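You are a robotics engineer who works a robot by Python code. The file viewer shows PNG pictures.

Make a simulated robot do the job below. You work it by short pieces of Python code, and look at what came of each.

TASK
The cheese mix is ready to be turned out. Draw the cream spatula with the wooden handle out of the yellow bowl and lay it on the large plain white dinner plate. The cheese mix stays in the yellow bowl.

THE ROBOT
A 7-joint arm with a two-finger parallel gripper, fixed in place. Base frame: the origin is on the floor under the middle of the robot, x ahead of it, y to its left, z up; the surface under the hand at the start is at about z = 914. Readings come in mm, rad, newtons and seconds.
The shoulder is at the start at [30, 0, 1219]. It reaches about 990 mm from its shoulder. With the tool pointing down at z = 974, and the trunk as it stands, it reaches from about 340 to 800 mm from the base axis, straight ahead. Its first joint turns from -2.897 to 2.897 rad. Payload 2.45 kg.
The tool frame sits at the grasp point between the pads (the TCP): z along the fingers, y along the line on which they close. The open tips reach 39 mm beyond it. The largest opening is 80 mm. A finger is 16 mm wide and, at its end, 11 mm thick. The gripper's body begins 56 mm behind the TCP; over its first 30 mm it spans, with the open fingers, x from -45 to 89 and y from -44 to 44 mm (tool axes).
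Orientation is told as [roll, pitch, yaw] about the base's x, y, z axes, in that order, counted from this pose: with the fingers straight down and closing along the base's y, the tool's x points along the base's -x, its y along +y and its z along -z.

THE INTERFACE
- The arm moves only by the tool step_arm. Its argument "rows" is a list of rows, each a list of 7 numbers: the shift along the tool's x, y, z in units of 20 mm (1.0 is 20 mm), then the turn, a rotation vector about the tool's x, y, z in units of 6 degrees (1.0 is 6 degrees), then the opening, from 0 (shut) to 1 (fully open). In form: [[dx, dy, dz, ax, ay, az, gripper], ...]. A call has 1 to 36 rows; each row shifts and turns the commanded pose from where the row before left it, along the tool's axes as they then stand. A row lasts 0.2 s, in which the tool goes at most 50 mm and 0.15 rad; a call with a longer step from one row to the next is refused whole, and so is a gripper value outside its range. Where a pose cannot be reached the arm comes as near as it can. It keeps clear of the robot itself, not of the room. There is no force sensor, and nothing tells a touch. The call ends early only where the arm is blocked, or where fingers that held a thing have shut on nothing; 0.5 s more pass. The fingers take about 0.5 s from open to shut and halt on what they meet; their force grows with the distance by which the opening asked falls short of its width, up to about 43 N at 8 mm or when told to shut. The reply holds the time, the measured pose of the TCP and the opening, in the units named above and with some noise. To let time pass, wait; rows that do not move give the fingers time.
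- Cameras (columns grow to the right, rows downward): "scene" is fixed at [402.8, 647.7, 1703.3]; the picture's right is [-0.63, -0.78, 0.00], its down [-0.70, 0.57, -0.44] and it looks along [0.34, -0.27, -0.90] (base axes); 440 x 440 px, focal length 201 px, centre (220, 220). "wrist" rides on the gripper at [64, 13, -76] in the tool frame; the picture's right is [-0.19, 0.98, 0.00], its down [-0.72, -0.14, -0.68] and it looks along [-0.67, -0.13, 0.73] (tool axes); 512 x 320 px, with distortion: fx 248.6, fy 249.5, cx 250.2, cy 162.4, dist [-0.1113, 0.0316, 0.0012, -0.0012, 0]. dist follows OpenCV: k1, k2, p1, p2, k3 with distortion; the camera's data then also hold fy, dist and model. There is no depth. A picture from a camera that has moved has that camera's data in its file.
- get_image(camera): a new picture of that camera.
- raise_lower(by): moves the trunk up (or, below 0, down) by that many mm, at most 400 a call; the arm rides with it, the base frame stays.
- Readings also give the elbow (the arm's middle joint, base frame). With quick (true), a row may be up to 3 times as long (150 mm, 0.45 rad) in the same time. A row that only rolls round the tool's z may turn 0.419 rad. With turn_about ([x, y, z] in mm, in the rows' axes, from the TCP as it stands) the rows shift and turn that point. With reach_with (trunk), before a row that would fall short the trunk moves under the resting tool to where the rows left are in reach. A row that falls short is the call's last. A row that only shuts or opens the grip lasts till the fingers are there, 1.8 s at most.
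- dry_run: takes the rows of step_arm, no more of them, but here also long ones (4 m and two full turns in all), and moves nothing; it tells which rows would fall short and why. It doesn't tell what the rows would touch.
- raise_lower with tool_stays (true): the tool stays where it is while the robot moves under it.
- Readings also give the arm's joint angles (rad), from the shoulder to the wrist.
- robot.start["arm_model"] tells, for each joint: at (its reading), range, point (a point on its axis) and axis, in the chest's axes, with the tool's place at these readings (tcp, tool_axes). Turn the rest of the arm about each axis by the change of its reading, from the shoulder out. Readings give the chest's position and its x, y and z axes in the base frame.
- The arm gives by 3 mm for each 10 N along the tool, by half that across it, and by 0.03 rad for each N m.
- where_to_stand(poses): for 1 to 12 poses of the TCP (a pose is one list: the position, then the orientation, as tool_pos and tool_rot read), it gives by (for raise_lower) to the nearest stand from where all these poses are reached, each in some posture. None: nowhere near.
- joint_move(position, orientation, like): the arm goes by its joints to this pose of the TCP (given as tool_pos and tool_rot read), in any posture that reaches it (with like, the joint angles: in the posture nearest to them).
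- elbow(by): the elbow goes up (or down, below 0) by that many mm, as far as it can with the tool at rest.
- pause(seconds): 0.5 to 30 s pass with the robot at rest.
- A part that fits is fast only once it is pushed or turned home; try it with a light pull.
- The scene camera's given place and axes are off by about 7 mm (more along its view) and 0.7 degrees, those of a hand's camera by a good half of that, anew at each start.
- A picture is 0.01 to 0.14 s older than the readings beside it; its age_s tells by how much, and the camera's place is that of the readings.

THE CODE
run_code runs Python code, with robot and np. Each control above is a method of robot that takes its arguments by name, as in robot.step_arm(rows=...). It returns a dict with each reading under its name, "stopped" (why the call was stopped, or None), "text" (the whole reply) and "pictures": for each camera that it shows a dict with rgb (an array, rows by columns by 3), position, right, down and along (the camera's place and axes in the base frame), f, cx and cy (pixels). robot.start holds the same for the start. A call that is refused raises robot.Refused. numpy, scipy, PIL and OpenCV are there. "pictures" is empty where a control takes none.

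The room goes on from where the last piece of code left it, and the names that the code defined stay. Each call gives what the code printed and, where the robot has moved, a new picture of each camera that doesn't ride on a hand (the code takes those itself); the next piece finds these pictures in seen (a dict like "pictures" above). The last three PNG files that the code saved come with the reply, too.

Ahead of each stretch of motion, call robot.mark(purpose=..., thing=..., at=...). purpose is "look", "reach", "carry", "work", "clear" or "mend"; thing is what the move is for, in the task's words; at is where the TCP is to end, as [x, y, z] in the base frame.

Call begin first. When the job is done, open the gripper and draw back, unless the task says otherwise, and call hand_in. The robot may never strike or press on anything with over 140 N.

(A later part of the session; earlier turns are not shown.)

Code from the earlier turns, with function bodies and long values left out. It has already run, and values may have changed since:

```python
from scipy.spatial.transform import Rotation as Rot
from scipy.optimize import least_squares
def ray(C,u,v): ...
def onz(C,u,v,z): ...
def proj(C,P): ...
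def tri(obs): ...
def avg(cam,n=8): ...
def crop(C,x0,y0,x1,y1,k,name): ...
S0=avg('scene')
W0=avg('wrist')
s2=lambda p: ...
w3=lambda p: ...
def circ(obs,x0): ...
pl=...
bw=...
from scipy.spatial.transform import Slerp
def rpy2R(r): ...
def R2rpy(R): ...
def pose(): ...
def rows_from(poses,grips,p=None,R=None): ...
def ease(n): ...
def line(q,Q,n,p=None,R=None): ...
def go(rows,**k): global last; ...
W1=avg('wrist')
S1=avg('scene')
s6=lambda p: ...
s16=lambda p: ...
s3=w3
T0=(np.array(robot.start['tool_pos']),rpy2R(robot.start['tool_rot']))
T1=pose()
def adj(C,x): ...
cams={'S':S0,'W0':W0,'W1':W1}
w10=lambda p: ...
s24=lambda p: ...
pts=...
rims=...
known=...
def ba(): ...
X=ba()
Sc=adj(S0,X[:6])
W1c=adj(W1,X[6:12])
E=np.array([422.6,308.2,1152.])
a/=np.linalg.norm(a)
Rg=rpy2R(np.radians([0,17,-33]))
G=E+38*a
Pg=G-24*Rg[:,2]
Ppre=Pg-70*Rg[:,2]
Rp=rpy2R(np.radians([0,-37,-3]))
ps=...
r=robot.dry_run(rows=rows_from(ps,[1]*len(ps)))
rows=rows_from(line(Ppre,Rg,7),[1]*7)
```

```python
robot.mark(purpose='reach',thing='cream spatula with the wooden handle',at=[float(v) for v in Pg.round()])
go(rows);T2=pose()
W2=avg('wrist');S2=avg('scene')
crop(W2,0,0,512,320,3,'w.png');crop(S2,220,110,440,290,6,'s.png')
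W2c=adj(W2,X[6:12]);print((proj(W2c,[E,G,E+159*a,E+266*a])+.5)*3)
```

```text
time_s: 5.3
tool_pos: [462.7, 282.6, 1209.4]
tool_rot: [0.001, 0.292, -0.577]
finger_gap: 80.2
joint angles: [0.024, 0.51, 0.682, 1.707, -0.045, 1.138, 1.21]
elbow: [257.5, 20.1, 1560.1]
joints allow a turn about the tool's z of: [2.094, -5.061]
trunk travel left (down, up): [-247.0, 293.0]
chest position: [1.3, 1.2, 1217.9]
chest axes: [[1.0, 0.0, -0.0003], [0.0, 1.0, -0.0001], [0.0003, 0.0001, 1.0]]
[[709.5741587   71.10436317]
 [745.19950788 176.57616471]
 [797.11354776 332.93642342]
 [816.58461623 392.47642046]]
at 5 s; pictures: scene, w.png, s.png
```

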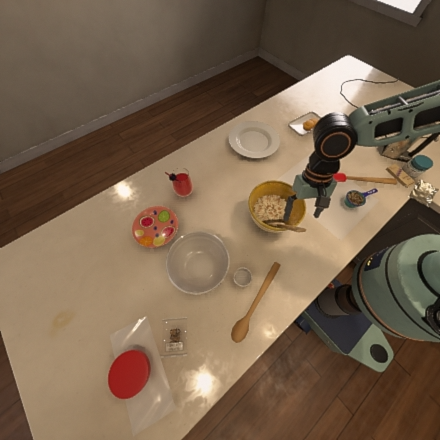

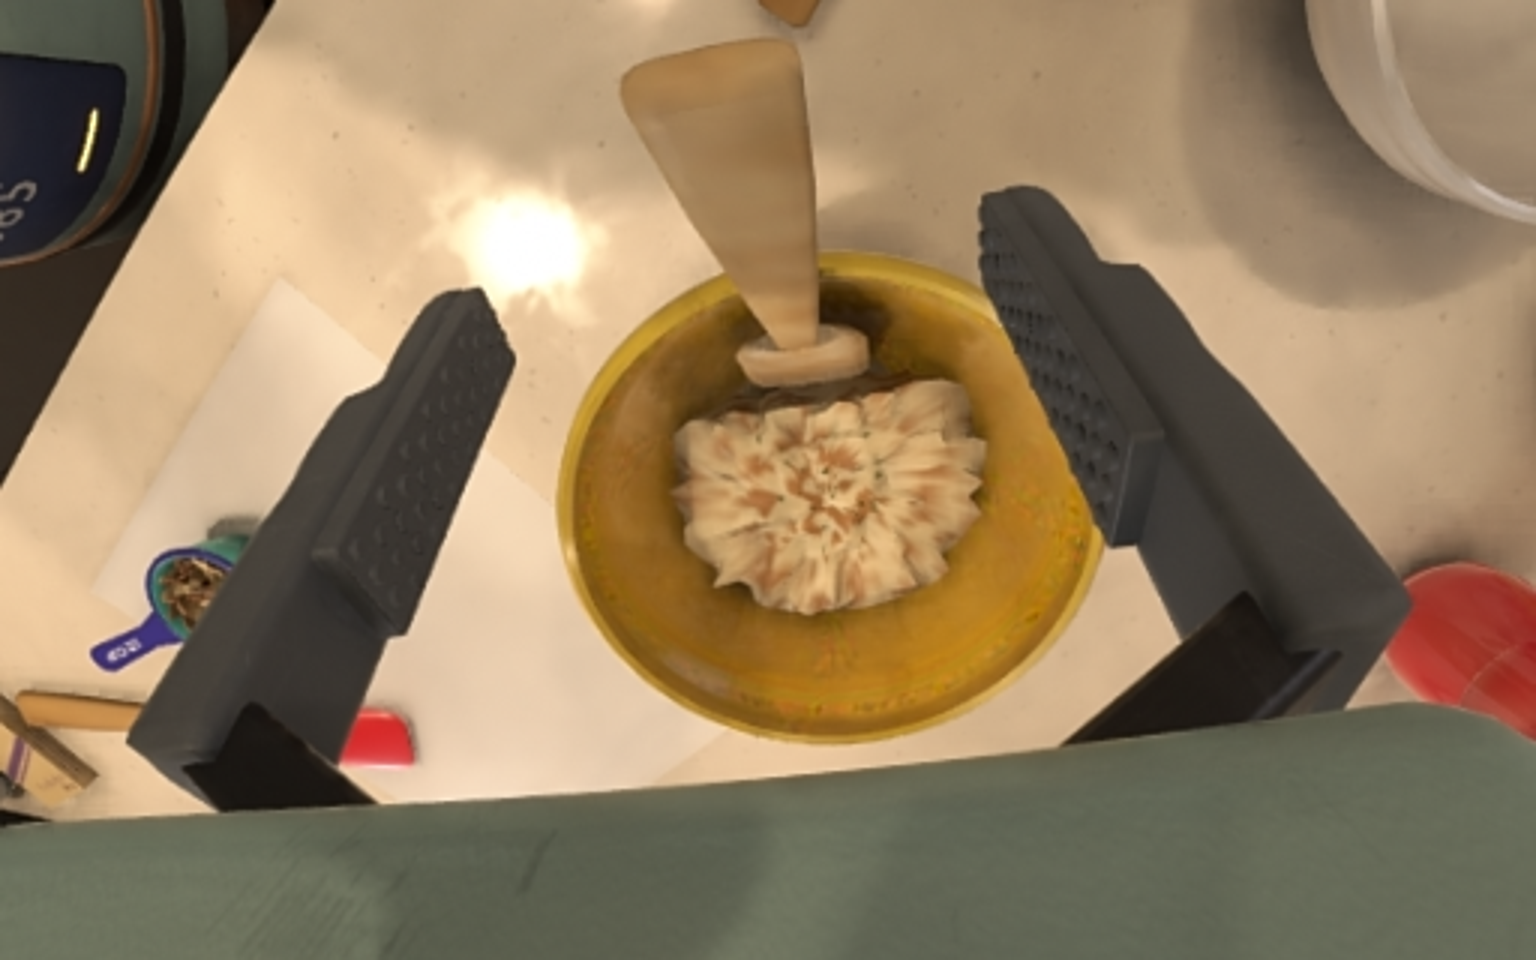

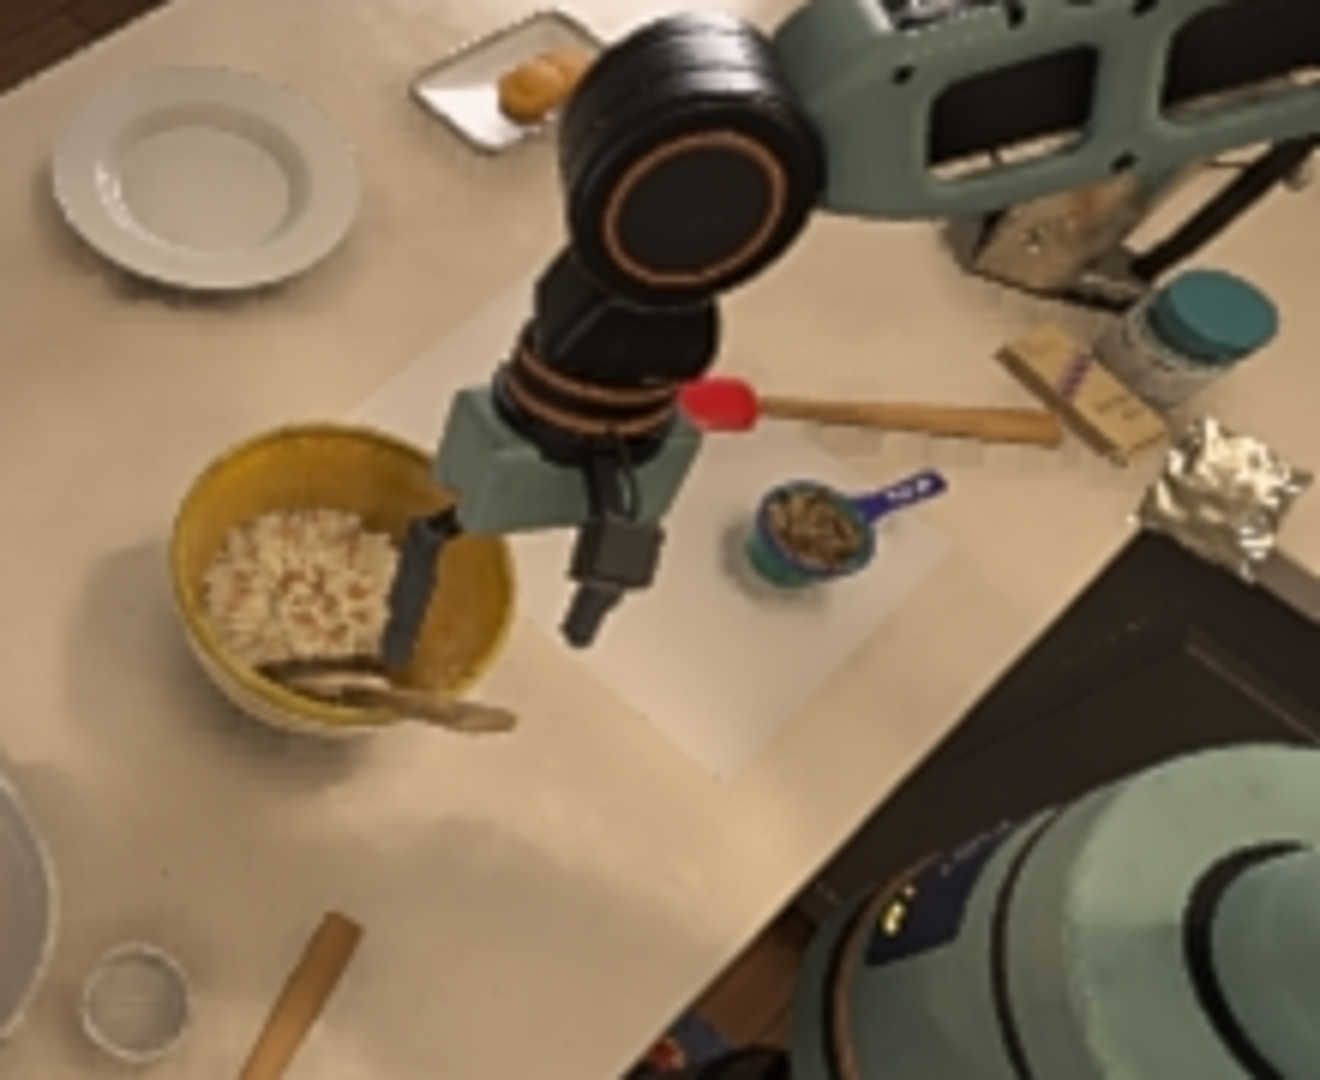

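```python
crop(W2,215,70,345,160,12,'w.png')
cams['W2']=W2
pts['paperNR'][0].append(('W2',w3((91,593))))
pts['paperNL']=([('S',s6((728,780))),('W2',w3((279,278)))],914)
pts['paperFL']=([('W0',w3((681,260))),('S',s6((322,440)))],914); del pts['paperFL']
pts['cupH'][0].append(('W2',w3((98,661))))
pts['redA'][0].append(('W2',w3((414,765))))
pts['hend'][0].append(('W2',w3((708,68))))
rims['bowl']+=[('W2',w3(p)) for p in [(557,500),(580,405),(650,320),(850,251),(960,281),(580,600),(680,706),(830,744),(960,715),(1060,632),(1100,555)]]
known+=[('S',s6((397,660)),T2[0]+T2[1]@[0,45,39]),('S',s6((578,640)),T2[0]+T2[1]@[0,-45,39])]
X=ba()
Sc=adj(S0,X[:6]);W0c,W1c,W2c=[adj(w,X[6:12]) for w in (W0,W1,W2)]
for s,b,c in [((1228,480),(1060,190),(622,90)),((985,500),(1470,275),(797,52)),((625,355),(705,545),(795,340))]:
    print(tri([(Sc,*s24(s)),(W1c,*w10(b)),(W2c,*w3(c))]))
for b,c in [((830,575),(868,342)),((540,925),(822,482)),((330,915),(762,502)),((580,850),(843,458)),((440,675),(770,410)),((870,710),(920,381)),((190,640),(690,421))]:
    print(tri([(W1c,*w10(b)),(W2c,*w3(c))]))
```

```text
[ 0.97 -0.35  0.08 -0.29  0.87  0.05  1.88  3.02  6.95  0.25  0.08 -0.06] 0.5025625359585177
paperFR [ 689.6 -224.6  914. ]
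paperNR [ 305.  -235.1  914. ]
redA [ 559.6 -181.5  913.6]
trayA [ 905.3 -278.7  920.3]
trayB [ 814.1 -288.6  901.9]
trayC [ 894.5 -467.2  923.3]
trayD [ 800.9 -495.4  898.9]
cupH [ 345.1 -239.7  949.6]
lime [857.7 578.6 915.4]
hend [ 422.9  308.9 1152. ]
paperNL [297.6  64.3 914.2]
[ 942.6  -43.4  930.7  136.4  560.1  223.4 1037.9  110.1]
[ 0.2 -0.1  0.  -0.5  1.4  0.1  0.6  1.   1.7  0.7  0.2 -0.2  0.  -0.4
  0.1 -0.2  0.  -0.9 -0.4 -0.5  0.4 -0.  -0.9 -0.  -0.4  0.3 -0.4 -0.1
  0.6  0.2  0.3 -0.3  0.3 -0.3 -0.   0.5 -0.5 -0.   0.2  0.4  0.7 -0.3
 -0.1  0.3  0.6 -0.4  0.1 -0.   0.1  0.   0.2 -0.2  0.2 -0.1 -0.  -0.1
  0.   0.5 -0.1  0.4  0.2  1.5 -0.1  0.4  0.  -0.1 -0.2  0.8 -0.1  0.4
  0.1 -0.3 -0.  -0.3  0.7  0.  -0.5 -1.1  0.3  0.3 -0.8 -0.   0.2 -1.1
  0.3 -0.2  0.   0.1 -0.1 -0.   0.3  0.3  0.7  0.1  0.   0.4  0.3 -0.1
  0.6 -0.2 -0.6  0.6  0.1 -1.2 -0.4 -0.1  0.5  0.5 -1.3 -0.3 -0.1 -0.
  0.2 -0.   0.4 -0.4 -0.1  0.1 -0.3  0.4  0.8 -0.   0.   0.3  1.3  0.1
  0.1  0.  -0.2  0.2 -0.6  0.1  0.4  0.1 -0.1 -0.8 -0.7  0.6 -0.1  0.
  0.4 -0.  -0.6 -0.6 -1.2 -1.4 -0.7]
(array([ 415.05696938,  295.50053469, 1153.31815157]), [array([0.1, 0.4]), array([-0. ,  1.6]), array([0. , 0.3])])
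(array([ 432.2529165 ,  321.44519964, 1154.04499568]), [array([0.2, 0.4]), array([0. , 1.2]), array([0.4, 0.9])])
(array([ 494.18446195,  263.93318941, 1015.74941792]), [array([-0. , -0.2]), array([-0.7,  0.8]), array([ 0.3, -1.6])])
(array([523.09708578, 279.69848805, 980.99636025]), [array([-0.5,  0.8]), array([ 0.3, -1. ])])
(array([560.78210441, 219.7265192 , 980.11910275]), [array([ 0. , -0.1]), array([-0. ,  0.1])])
(array([555.83457685, 184.73576528, 960.62315796]), [array([-0.1,  0.3]), array([ 0.1, -0.4])])
(array([569.99936314, 227.14322367, 947.3863445 ]), [array([-0.1,  0.1]), array([ 0. , -0.2])])
(array([524.56902396, 219.02732401, 955.38446416]), [array([ 0.1, -0.2]), array([-0. ,  0.2])])
(array([562.95279535, 281.39174278, 951.65385954]), [array([ 0. , -0.1]), array([-0. ,  0.1])])
(array([503.20259474, 184.19786817, 950.72281589]), [array([ 0.2, -0.4]), array([-0.1,  0.4])])
at 5 s; pictures: w.png
```

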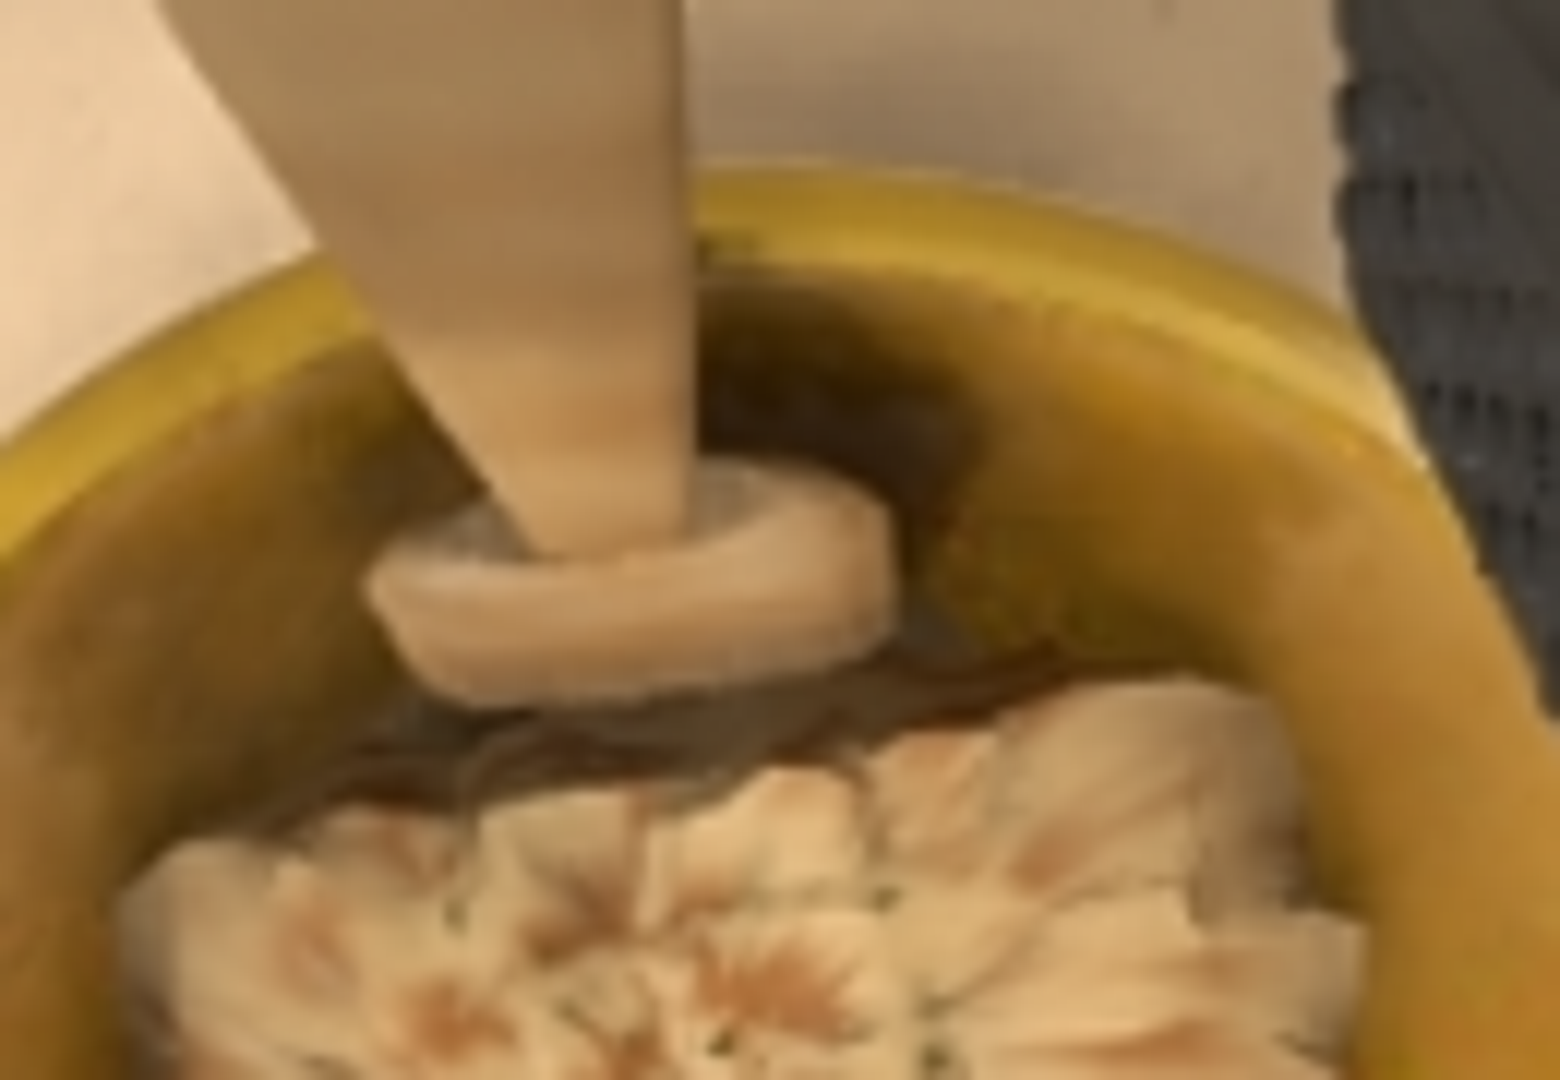

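```python
def ontooly(C,T,u,v,y):
    p,d=ray(C,u,v);p=T[1].T@(p-T[0]);d=T[1].T@d;return p+d*(y-p[1])/d[1]
for q,y in [((1135,435),40),((1112,547),40),((982,200),40),((981,272),40),((483,290),-40),((516,357),-40),((338,548),-40),((404,633),-40)]: print(ontooly(W2c,T2,*w3(q),y).round(1))
E=np.array([423.3,308.6,1152.5]);a=np.array([494,264,1015.7])-E;a/=np.linalg.norm(a)
G=E+40*a;Pg=G-24*Rg[:,2]
n=6
go(rows_from(line(Pg,Rg,n),np.linspace(.94,.62,n)));T3=pose()
W3=avg('wrist');S3=avg('scene');W3c=adj(W3,X[6:12])
crop(W3,0,0,512,320,3,'w.png');crop(S3,240,160,360,260,10,'s.png')
print(Pg,(proj(W3c,[E,G,E+159*a,E+266*a])+.5)*3)
```

```text
[ 11.3  40.  -20.9]
[ -4.1  40.  -20.6]
[ 9.4 40.  38.9]
[-3.2 40.  39.9]
[ 11.  -40.   36.3]
[ -2.5 -40.   37. ]
[ 11.3 -40.  -20.6]
[ -3.2 -40.  -21. ]
time_s: 7.0
tool_pos: [446.3, 293.2, 1142.1]
tool_rot: [0.0, 0.302, -0.579]
finger_gap: 49.2
joint angles: [-0.024, 0.583, 0.646, 1.803, -0.07, 0.974, 1.227]
elbow: [279.9, 30.1, 1541.8]
joints allow a turn about the tool's z of: [2.094, -5.061]
trunk travel left (down, up): [-247.0, 293.0]
chest position: [1.3, 1.1, 1217.9]
chest axes: [[1.0, 0.0, -0.0003], [0.0, 1.0, -0.0001], [0.0003, 0.0001, 1.0]]
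[ 446.82481576  293.65043388 1141.31917099] [[660.1263499  228.782191  ]
 [733.00061907 345.09449188]
 [801.76933135 455.77237241]
 [822.2752744  488.95099886]]
at 7 s; pictures: scene, w.png, s.png
```

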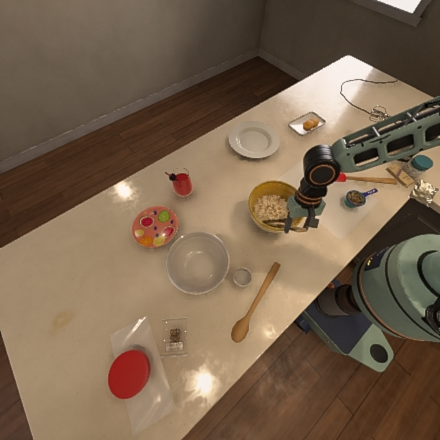

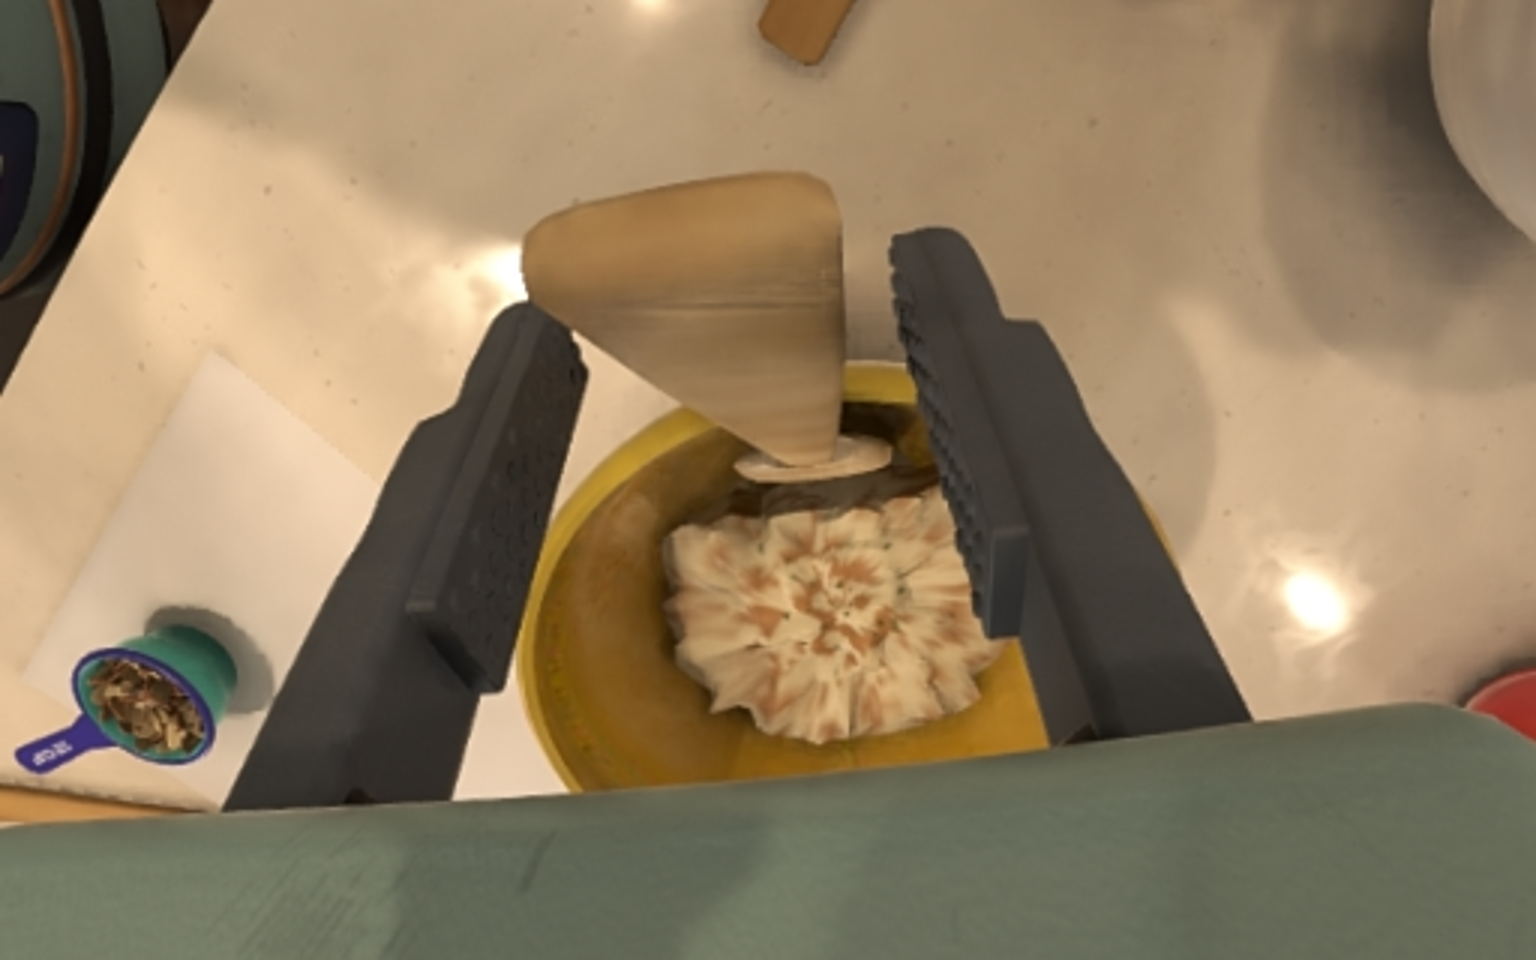

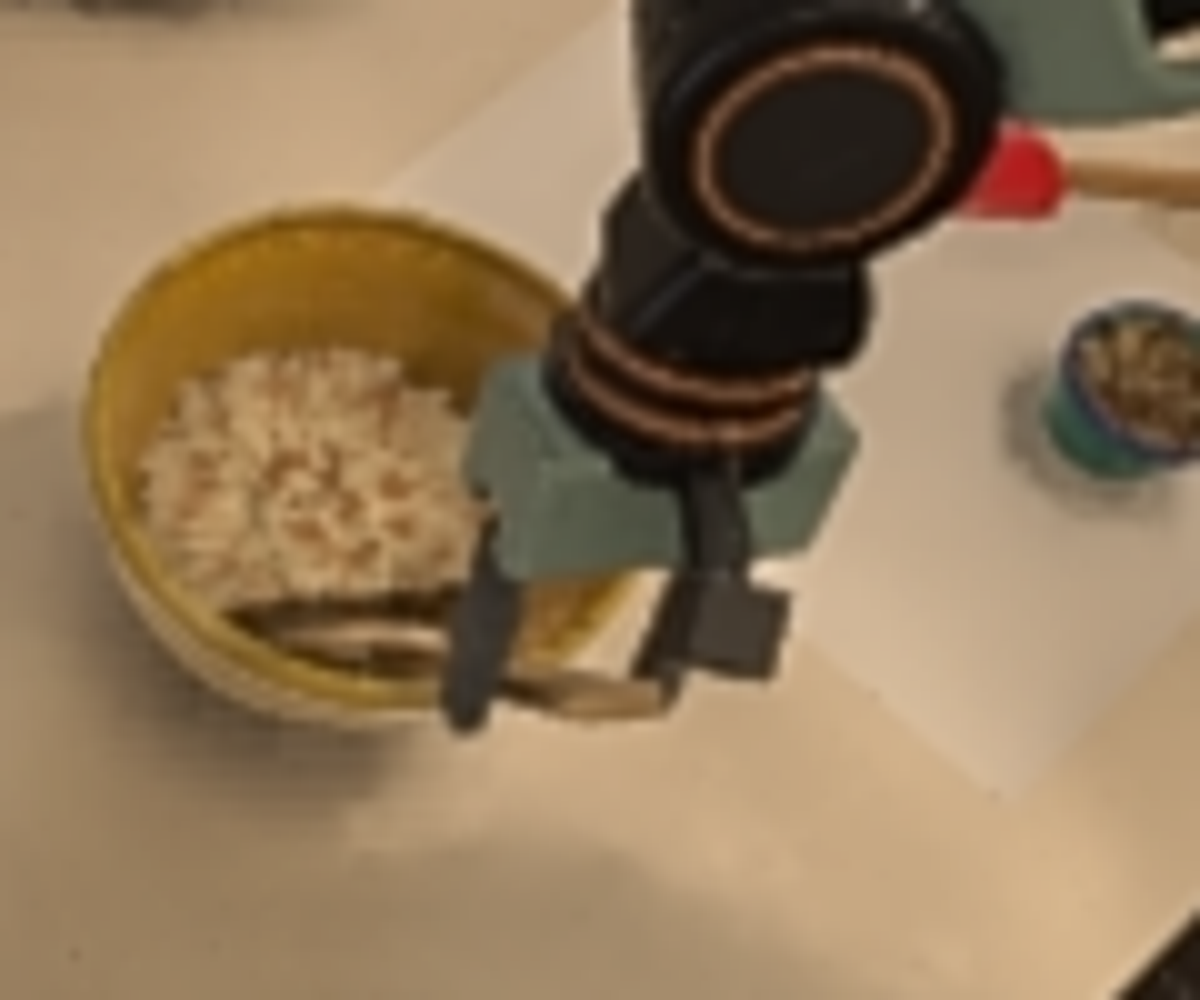

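```python
go([[0,0,0,0,0,0,0]]);T4=pose()
W4=avg('wrist');S4=avg('scene');W4c=adj(W4,X[6:12])
crop(W4,0,0,512,320,3,'w.png');crop(S4,240,160,360,260,10,'s.png')
```

```text
time_s: 8.0
tool_pos: [446.0, 292.7, 1142.6]
tool_rot: [0.001, 0.302, -0.578]
finger_gap: 31.4
joint angles: [-0.023, 0.581, 0.646, 1.805, -0.07, 0.972, 1.225]
elbow: [278.9, 30.1, 1542.5]
joints allow a turn about the tool's z of: [2.094, -5.061]
trunk travel left (down, up): [-247.0, 293.0]
chest position: [1.3, 1.2, 1217.9]
chest axes: [[1.0, 0.0, -0.0003], [0.0, 1.0, -0.0001], [0.0003, 0.0001, 1.0]]
at 8 s; pictures: scene, w.png, s.png
```

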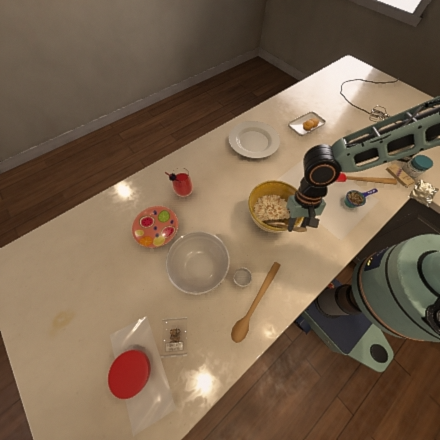

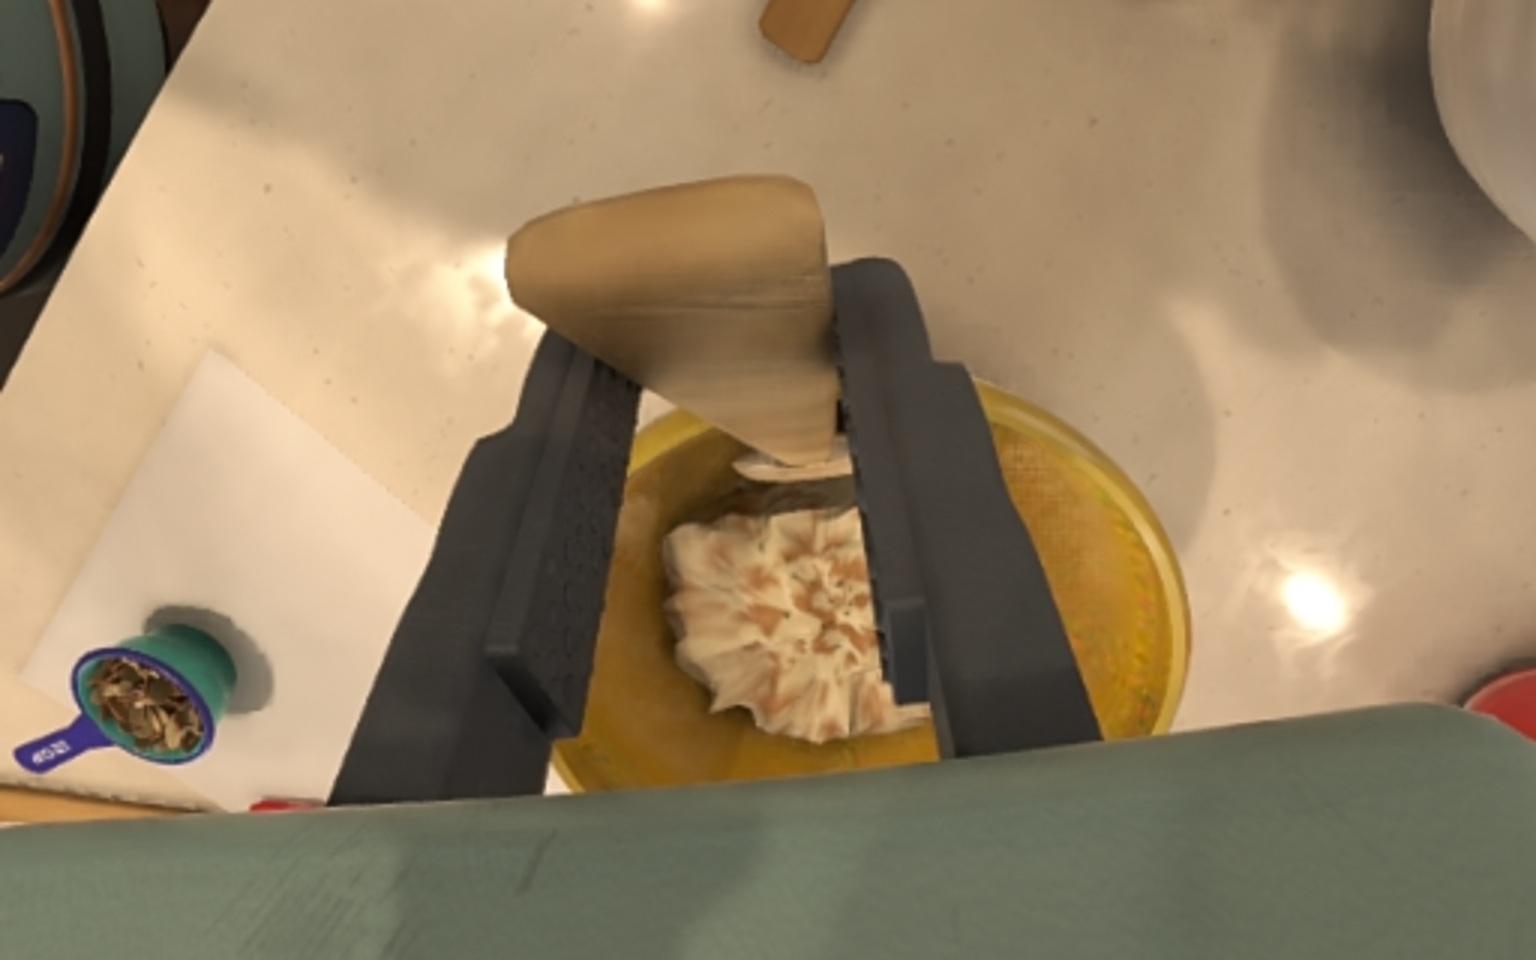

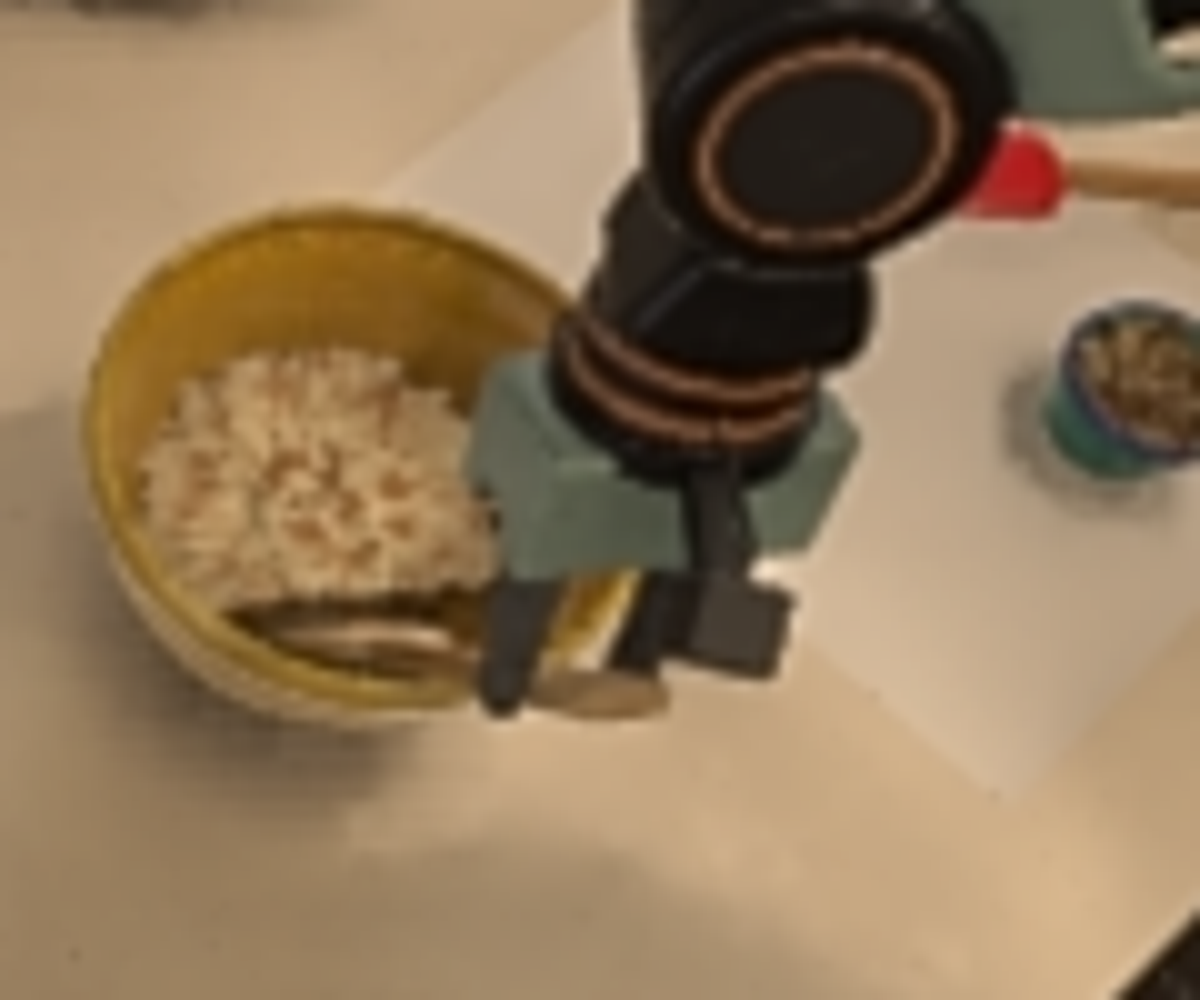

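```python
for q,y in [((830,266),15.7),((888,600),15.7),((896,703),15.7),((518,648),-15.7),((580,735),-15.7)]: print(ontooly(W4c,T4,*w3(q),y).round(1))
p,R=pose()
h=np.array([a[0],a[1],0]);h/=np.linalg.norm(h);up=np.array([0,0,1.])
c1=p-h*38+up*80;c2=p-h*38+up*160
n=11
poses=[((1-s)**2*p+2*s*(1-s)*c1+s*s*c2,R) for s in ease(n)]
rows=rows_from(poses,[0]*n)
d=robot.dry_run(rows=rows)['text'];print(d)
if d.startswith('every row'):
    robot.mark(purpose='work',thing='cream spatula, drawn out of the yellow bowl',at=[float(v) for v in c2.round()])
    go(rows);T5=pose()
    W5=avg('wrist');S5=avg('scene');W5c=adj(W5,X[6:12])
    crop(W5,0,0,512,320,3,'w.png');crop(S5,240,160,380,280,10,'s.png')
```

```text
[ 30.7  15.7 -18.3]
[ 30.9  15.7 -50.8]
[ 17.5  15.7 -48. ]
[  8.2 -15.7 -33.4]
[ -7.4 -15.7 -33.3]
every row is in reach
time_s: 10.7
tool_pos: [415.2, 314.3, 1302.6]
tool_rot: [-0.001, 0.303, -0.58]
finger_gap: 31.4
joint angles: [-0.007, 0.363, 0.73, 1.653, 0.054, 1.3, 1.278]
elbow: [200.4, 27.4, 1586.2]
joints allow a turn about the tool's z of: [1.92, -5.236]
trunk travel left (down, up): [-247.0, 293.0]
chest position: [1.3, 1.1, 1218.0]
chest axes: [[1.0, 0.0, -0.0004], [0.0, 1.0, -0.0001], [0.0004, 0.0001, 1.0]]
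at 11 s; pictures: scene, w.png, s.png
```

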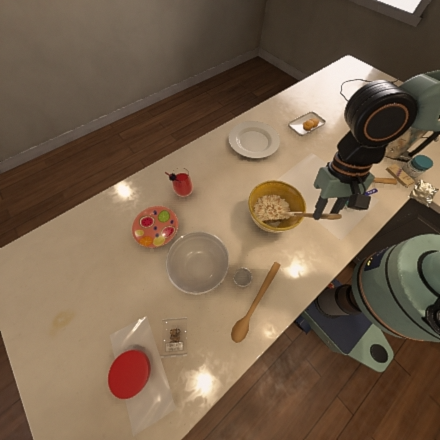

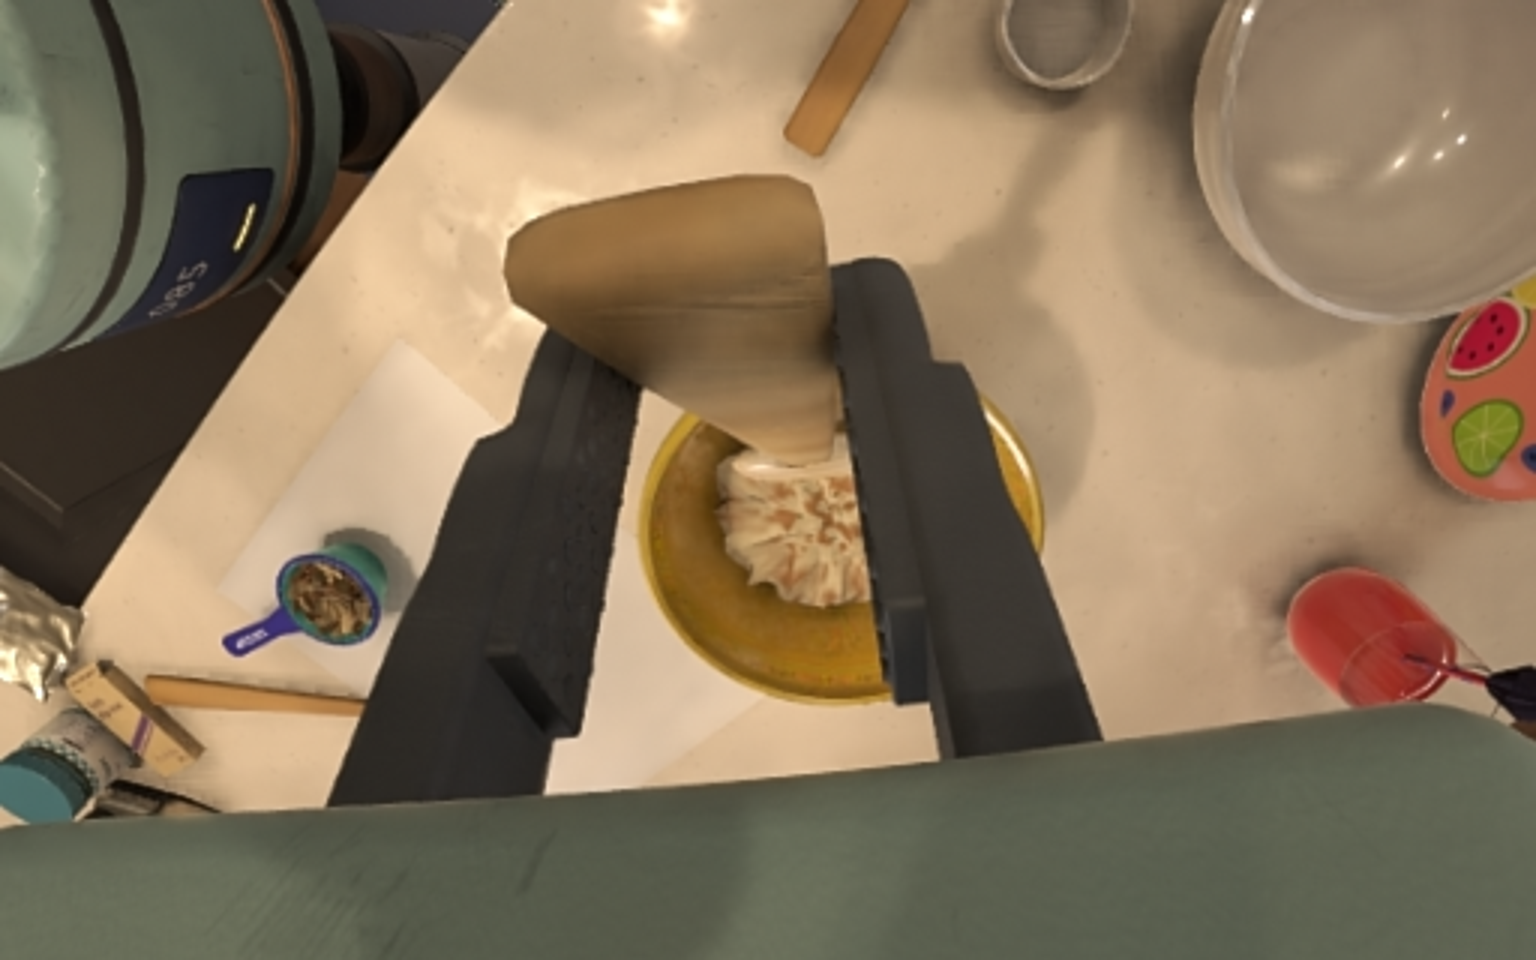

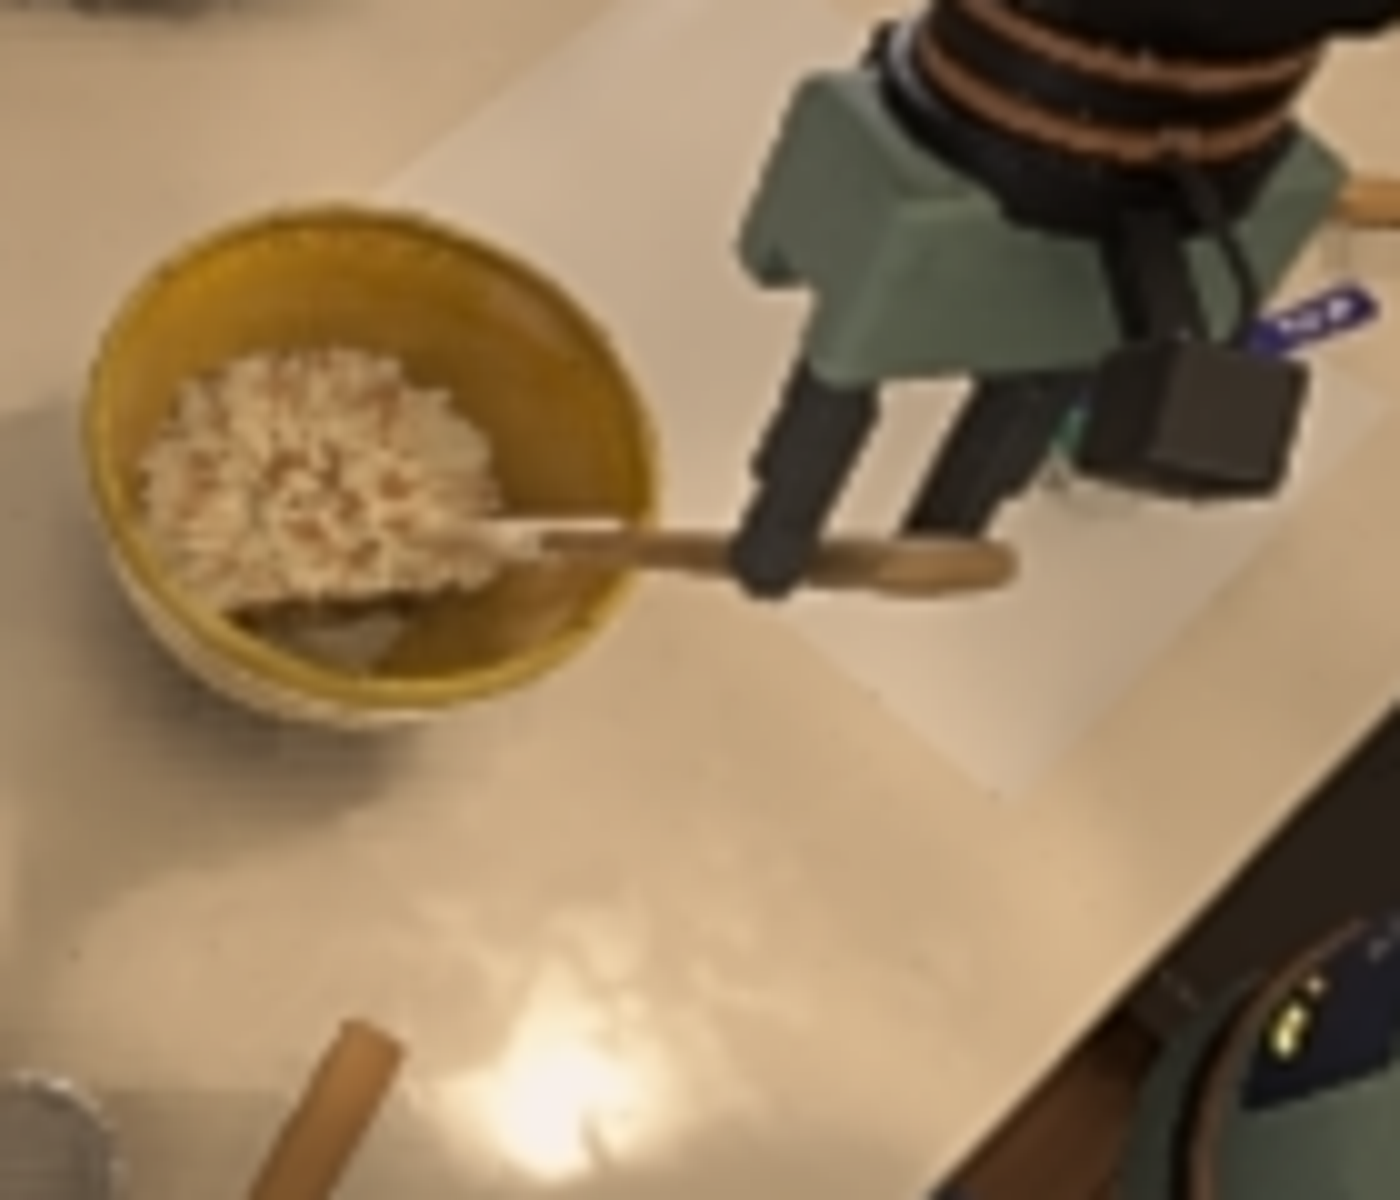

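```python
w12=lambda p:(215+p[0]/12-.5,70+p[1]/12-.5)
tl=lambda P,T=T4:T[1].T@(np.array(P)-T[0])
for z in (920,930,945): print(z,onz(W2c,*w12((670,690)),z).round(1),tl(onz(W2c,*w12((670,690)),z)).round(1))
Et=tl(E);at=T4[1].T@a;print(Et,at)
tip_t=tl(onz(W2c,*w12((670,690)),922))
print((proj(Sc,[T5[0]+T5[1]@(tip_t+[0,y,0]) for y in(-25,0,25)])+.5-[240,160])*10)
# plate well
wellb=[(Sc,*s2(p)) for p in [(420,246),(500,268),(545,325),(525,385),(450,405),(360,375),(322,300),(350,262)]]+[(W0c,*w3(p)) for p in [(516,580),(545,535),(605,520),(680,545),(717,600),(690,643),(635,653),(560,630)]]+[(W1c,*w3(p)) for p in [(660,685),(685,655),(735,646),(790,660),(810,690),(785,718),(735,727),(685,715)]]
wellt=[(Sc,*s2(p)) for p in [(430,213),(520,240),(577,320),(540,395)]]+[(W0c,*w3(p)) for p in [(497,580),(540,645),(635,673),(710,652),(738,605)]]+[(W1c,*w3(p)) for p in [(644,690),(680,730),(738,744),(800,730),(828,695)]]
print(circ(wellb,[942,-43,920,75]));print(circ(wellt,[942,-43,930,90]))
cc={'S':Sc,'W0':W0c,'W1':W1c}
print(circ([(cc[c],*uv) for c,uv in rims['plate']],[942,-43,930,135]))
for nm,ob,zs in [('bottom',wellb,(917,921)),('rim',[(cc[c],*uv) for c,uv in rims['plate']],(930,936,942))]:
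 for z in zs:
  for k,C in cc.items():
    P=np.array([onz(C,u,v,z)[:2] for D,u,v in ob if D is C])
    print(nm,z,k,least_squares(lambda x:np.linalg.norm(P-x[:2],axis=1)-x[2],[900,0,130]).x.round(1))
def bez(P,s):
    P=[np.array(q,float) for q in P]
    while len(P)>1:P=[(1-s)*P[i]+s*P[i+1] for i in range(len(P)-1)]
    return P[0]
p,R=pose();Rh=rpy2R(np.radians([0,-33,-4]));Ph=np.array([775,-32,1030.])
sl=Slerp([0,1],Rot.from_matrix([R,Rh]));n=22
poses=[(bez([p,p+[90,-90,0],Ph+[-20,20,150],Ph],s),sl(min(s,1)).as_matrix()) for s in ease(n)]
for q,Q in poses:
    t=q+Q@tip_t;c=q+Q@[95,13,-56];print(q.round(),t.round(),round(np.linalg.norm(t[:2]-[560,223])),c.round(),round(np.linalg.norm(c[:2]-[560,223])))
rows=rows_from(poses,[0]*n);print(np.round(np.linalg.norm(np.array(rows)[:,:3],axis=1)*20));print(robot.dry_run(rows=rows)['text'])
```

```text
920 [536.9 236.5 920. ] [-168.2    2.4  180.8]
930 [534.4 238.6 930. ] [-162.1    2.7  172.2]
945 [530.5 241.6 945. ] [-153.     3.2  159.3]
[29.39048624  0.91622641 -1.21237275] [-0.75155775  0.00727395  0.65962719]
[[521.6717208  530.35630131]
 [452.19633753 536.77906798]
 [382.43549055 543.22822481]]
(array([943.3, -45.4, 912. ,  77. ]), array([  1.2,   0.2,   0.4,   0.4,  -7.5, -10.2,   0.2,   3.8,  -0. ,
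         2.3,   5.1,   1.2,   1.8,   5.9,   0.9,  -7.3,   0.9,   2.5,
         1.4,   0.3,   0.4,   0.4,  -1.7,  -2.5]))
(array([942.7, -43.8, 922.5,  94. ]), array([ 5.9,  4.9,  2.6,  0.5, -3.5, -6.1, -1. , -0.9, -0.2,  0.5, -4.2,
        1.5,  0.1, -0.1]))
(array([942.7, -43.4, 930.7, 136.4]), array([-0.9, -0.2, -0.8,  1.8,  0.2, -1. , -2.6,  0.7,  0.8, -2.1,  0.1,
        0.7, -2.7,  0.9, -0.4,  0.1,  0.2, -0.3,  0. ,  1. ,  0.8,  1.9,
        0.3,  0. ,  1. ,  0.7, -0.2]))
bottom 917 S [942.5 -45.4  74.8]
bottom 917 W0 [936.5 -39.6  77.1]
bottom 917 W1 [934.8 -41.   76.3]
bottom 921 S [939.7 -41.9  74.4]
bottom 921 W0 [931.9 -37.6  76.2]
bottom 921 W1 [929.1 -38.   75.5]
rim 930 S [943.5 -44.3 136.1]
rim 930 W0 [943.6 -43.4 136.5]
rim 930 W1 [943.4 -43.9 137.3]
rim 936 S [939.3 -39.  135.1]
rim 936 W0 [936.3 -40.1 134.1]
rim 936 W1 [934.4 -39.3 135.2]
rim 942 S [935.1 -33.6 134. ]
rim 942 W0 [929.1 -36.9 131.8]
rim 942 W1 [925.5 -34.7 133.2]
[ 421.  309. 1302.] [ 515.  252. 1084.] 54 [ 364.  360. 1383.] 239
[ 429.  301. 1302.] [ 529.  244. 1086.] 38 [ 370.  352. 1381.] 230
[ 440.  290. 1300.] [ 547.  233. 1088.] 16 [ 378.  341. 1377.] 217
[ 454.  276. 1297.] [ 569.  219. 1089.] 10 [ 388.  327. 1371.] 201
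[ 471.  259. 1293.] [ 595.  202. 1090.] 41 [ 402.  310. 1364.] 180
[ 491.  240. 1287.] [ 625.  183. 1090.] 76 [ 418.  289. 1354.] 157
[ 514.  218. 1278.] [ 658.  161. 1088.] 116 [ 437.  266. 1341.] 131
[ 539.  194. 1268.] [ 693.  138. 1085.] 158 [ 458.  241. 1326.] 104
[ 566.  168. 1255.] [ 730.  114. 1081.] 202 [ 480.  214. 1308.] 80
[ 594.  141. 1240.] [ 768.   89. 1075.] 247 [ 504.  186. 1288.] 67
[ 621.  115. 1223.] [ 805.   65. 1068.] 291 [ 528.  157. 1266.] 73
[ 648.   89. 1204.] [ 841.   42. 1060.] 334 [ 552.  130. 1242.] 94
[ 674.   65. 1184.] [ 874.   21. 1051.] 374 [ 575.  103. 1216.] 121
[ 697.   43. 1163.] [ 905.    2. 1041.] 409 [ 595.   79. 1190.] 149
[ 717.   23. 1142.] [ 932.  -13. 1030.] 440 [ 614.   57. 1164.] 174
[ 734.    7. 1122.] [ 955.  -26. 1020.] 466 [ 629.   38. 1138.] 197
[ 748.   -6. 1102.] [ 973.  -35. 1009.] 487 [ 641.   23. 1113.] 216
[ 758.  -16. 1083.] [987. -41. 999.] 502 [ 651.   11. 1090.] 231
[ 766.  -23. 1066.] [998. -45. 990.] 513 [ 658.    2. 1069.] 242
[ 771.  -28. 1051.] [1005.  -46.  982.] 520 [ 662.   -5. 1051.] 250
[ 774.  -31. 1039.] [1010.  -47.  976.] 524 [ 665.   -9. 1036.] 254
[ 775.  -32. 1030.] [1012.  -46.  971.] 526 [ 666.  -11. 1025.] 257
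[ 8. 12. 16. 20. 24. 29. 33. 36. 39. 41. 42. 42. 40. 38. 35. 31. 28. 24.
 20. 16. 13.  9.]
every row is in reach
at 11 s; pictures: scene
```

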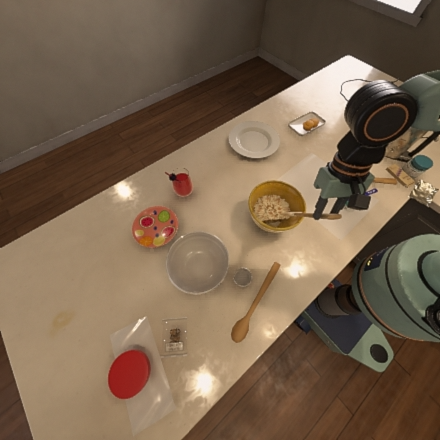

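```python
Ph=np.array([767,-31,1030.]);n=23
poses=[(bez([p,p+[90,-90,0],Ph+[-20,20,150],Ph],s),sl(min(s,1)).as_matrix()) for s in ease(n)]
robot.mark(purpose='carry',thing='cream spatula to the large white dinner plate',at=[767,-31,965])
go(rows_from(poses,[0]*n));T6=pose()
W6=avg('wrist');S6=avg('scene',12);W6c=adj(W6,X[6:12])
crop(W6,0,0,512,320,3,'w.png');crop(S6,220,100,330,190,13,'s.png')
print((proj(Sc,[T6[0]+T6[1]@q for q in (Et,Et+160*at,tip_t)])+.5-[220,100])*13)
```

```text
time_s: 15.7
tool_pos: [767.4, -31.4, 1028.5]
tool_rot: [0.0, -0.575, -0.069]
finger_gap: 31.4
joint angles: [0.195, 0.899, 0.241, 1.497, -0.78, 0.244, 0.682]
elbow: [367.5, -57.4, 1441.2]
joints allow a turn about the tool's z of: [3.84, -4.014]
trunk travel left (down, up): [-247.0, 293.0]
chest position: [1.9, 0.2, 1217.5]
chest axes: [[1.0, 0.0, -0.0004], [0.0, 1.0, -0.0001], [0.0004, 0.0001, 1.0]]
[[845.51595844 652.65811295]
 [539.03448367 443.98084683]
 [359.45065471 335.03717321]]
at 16 s; pictures: scene, w.png, s.png
```

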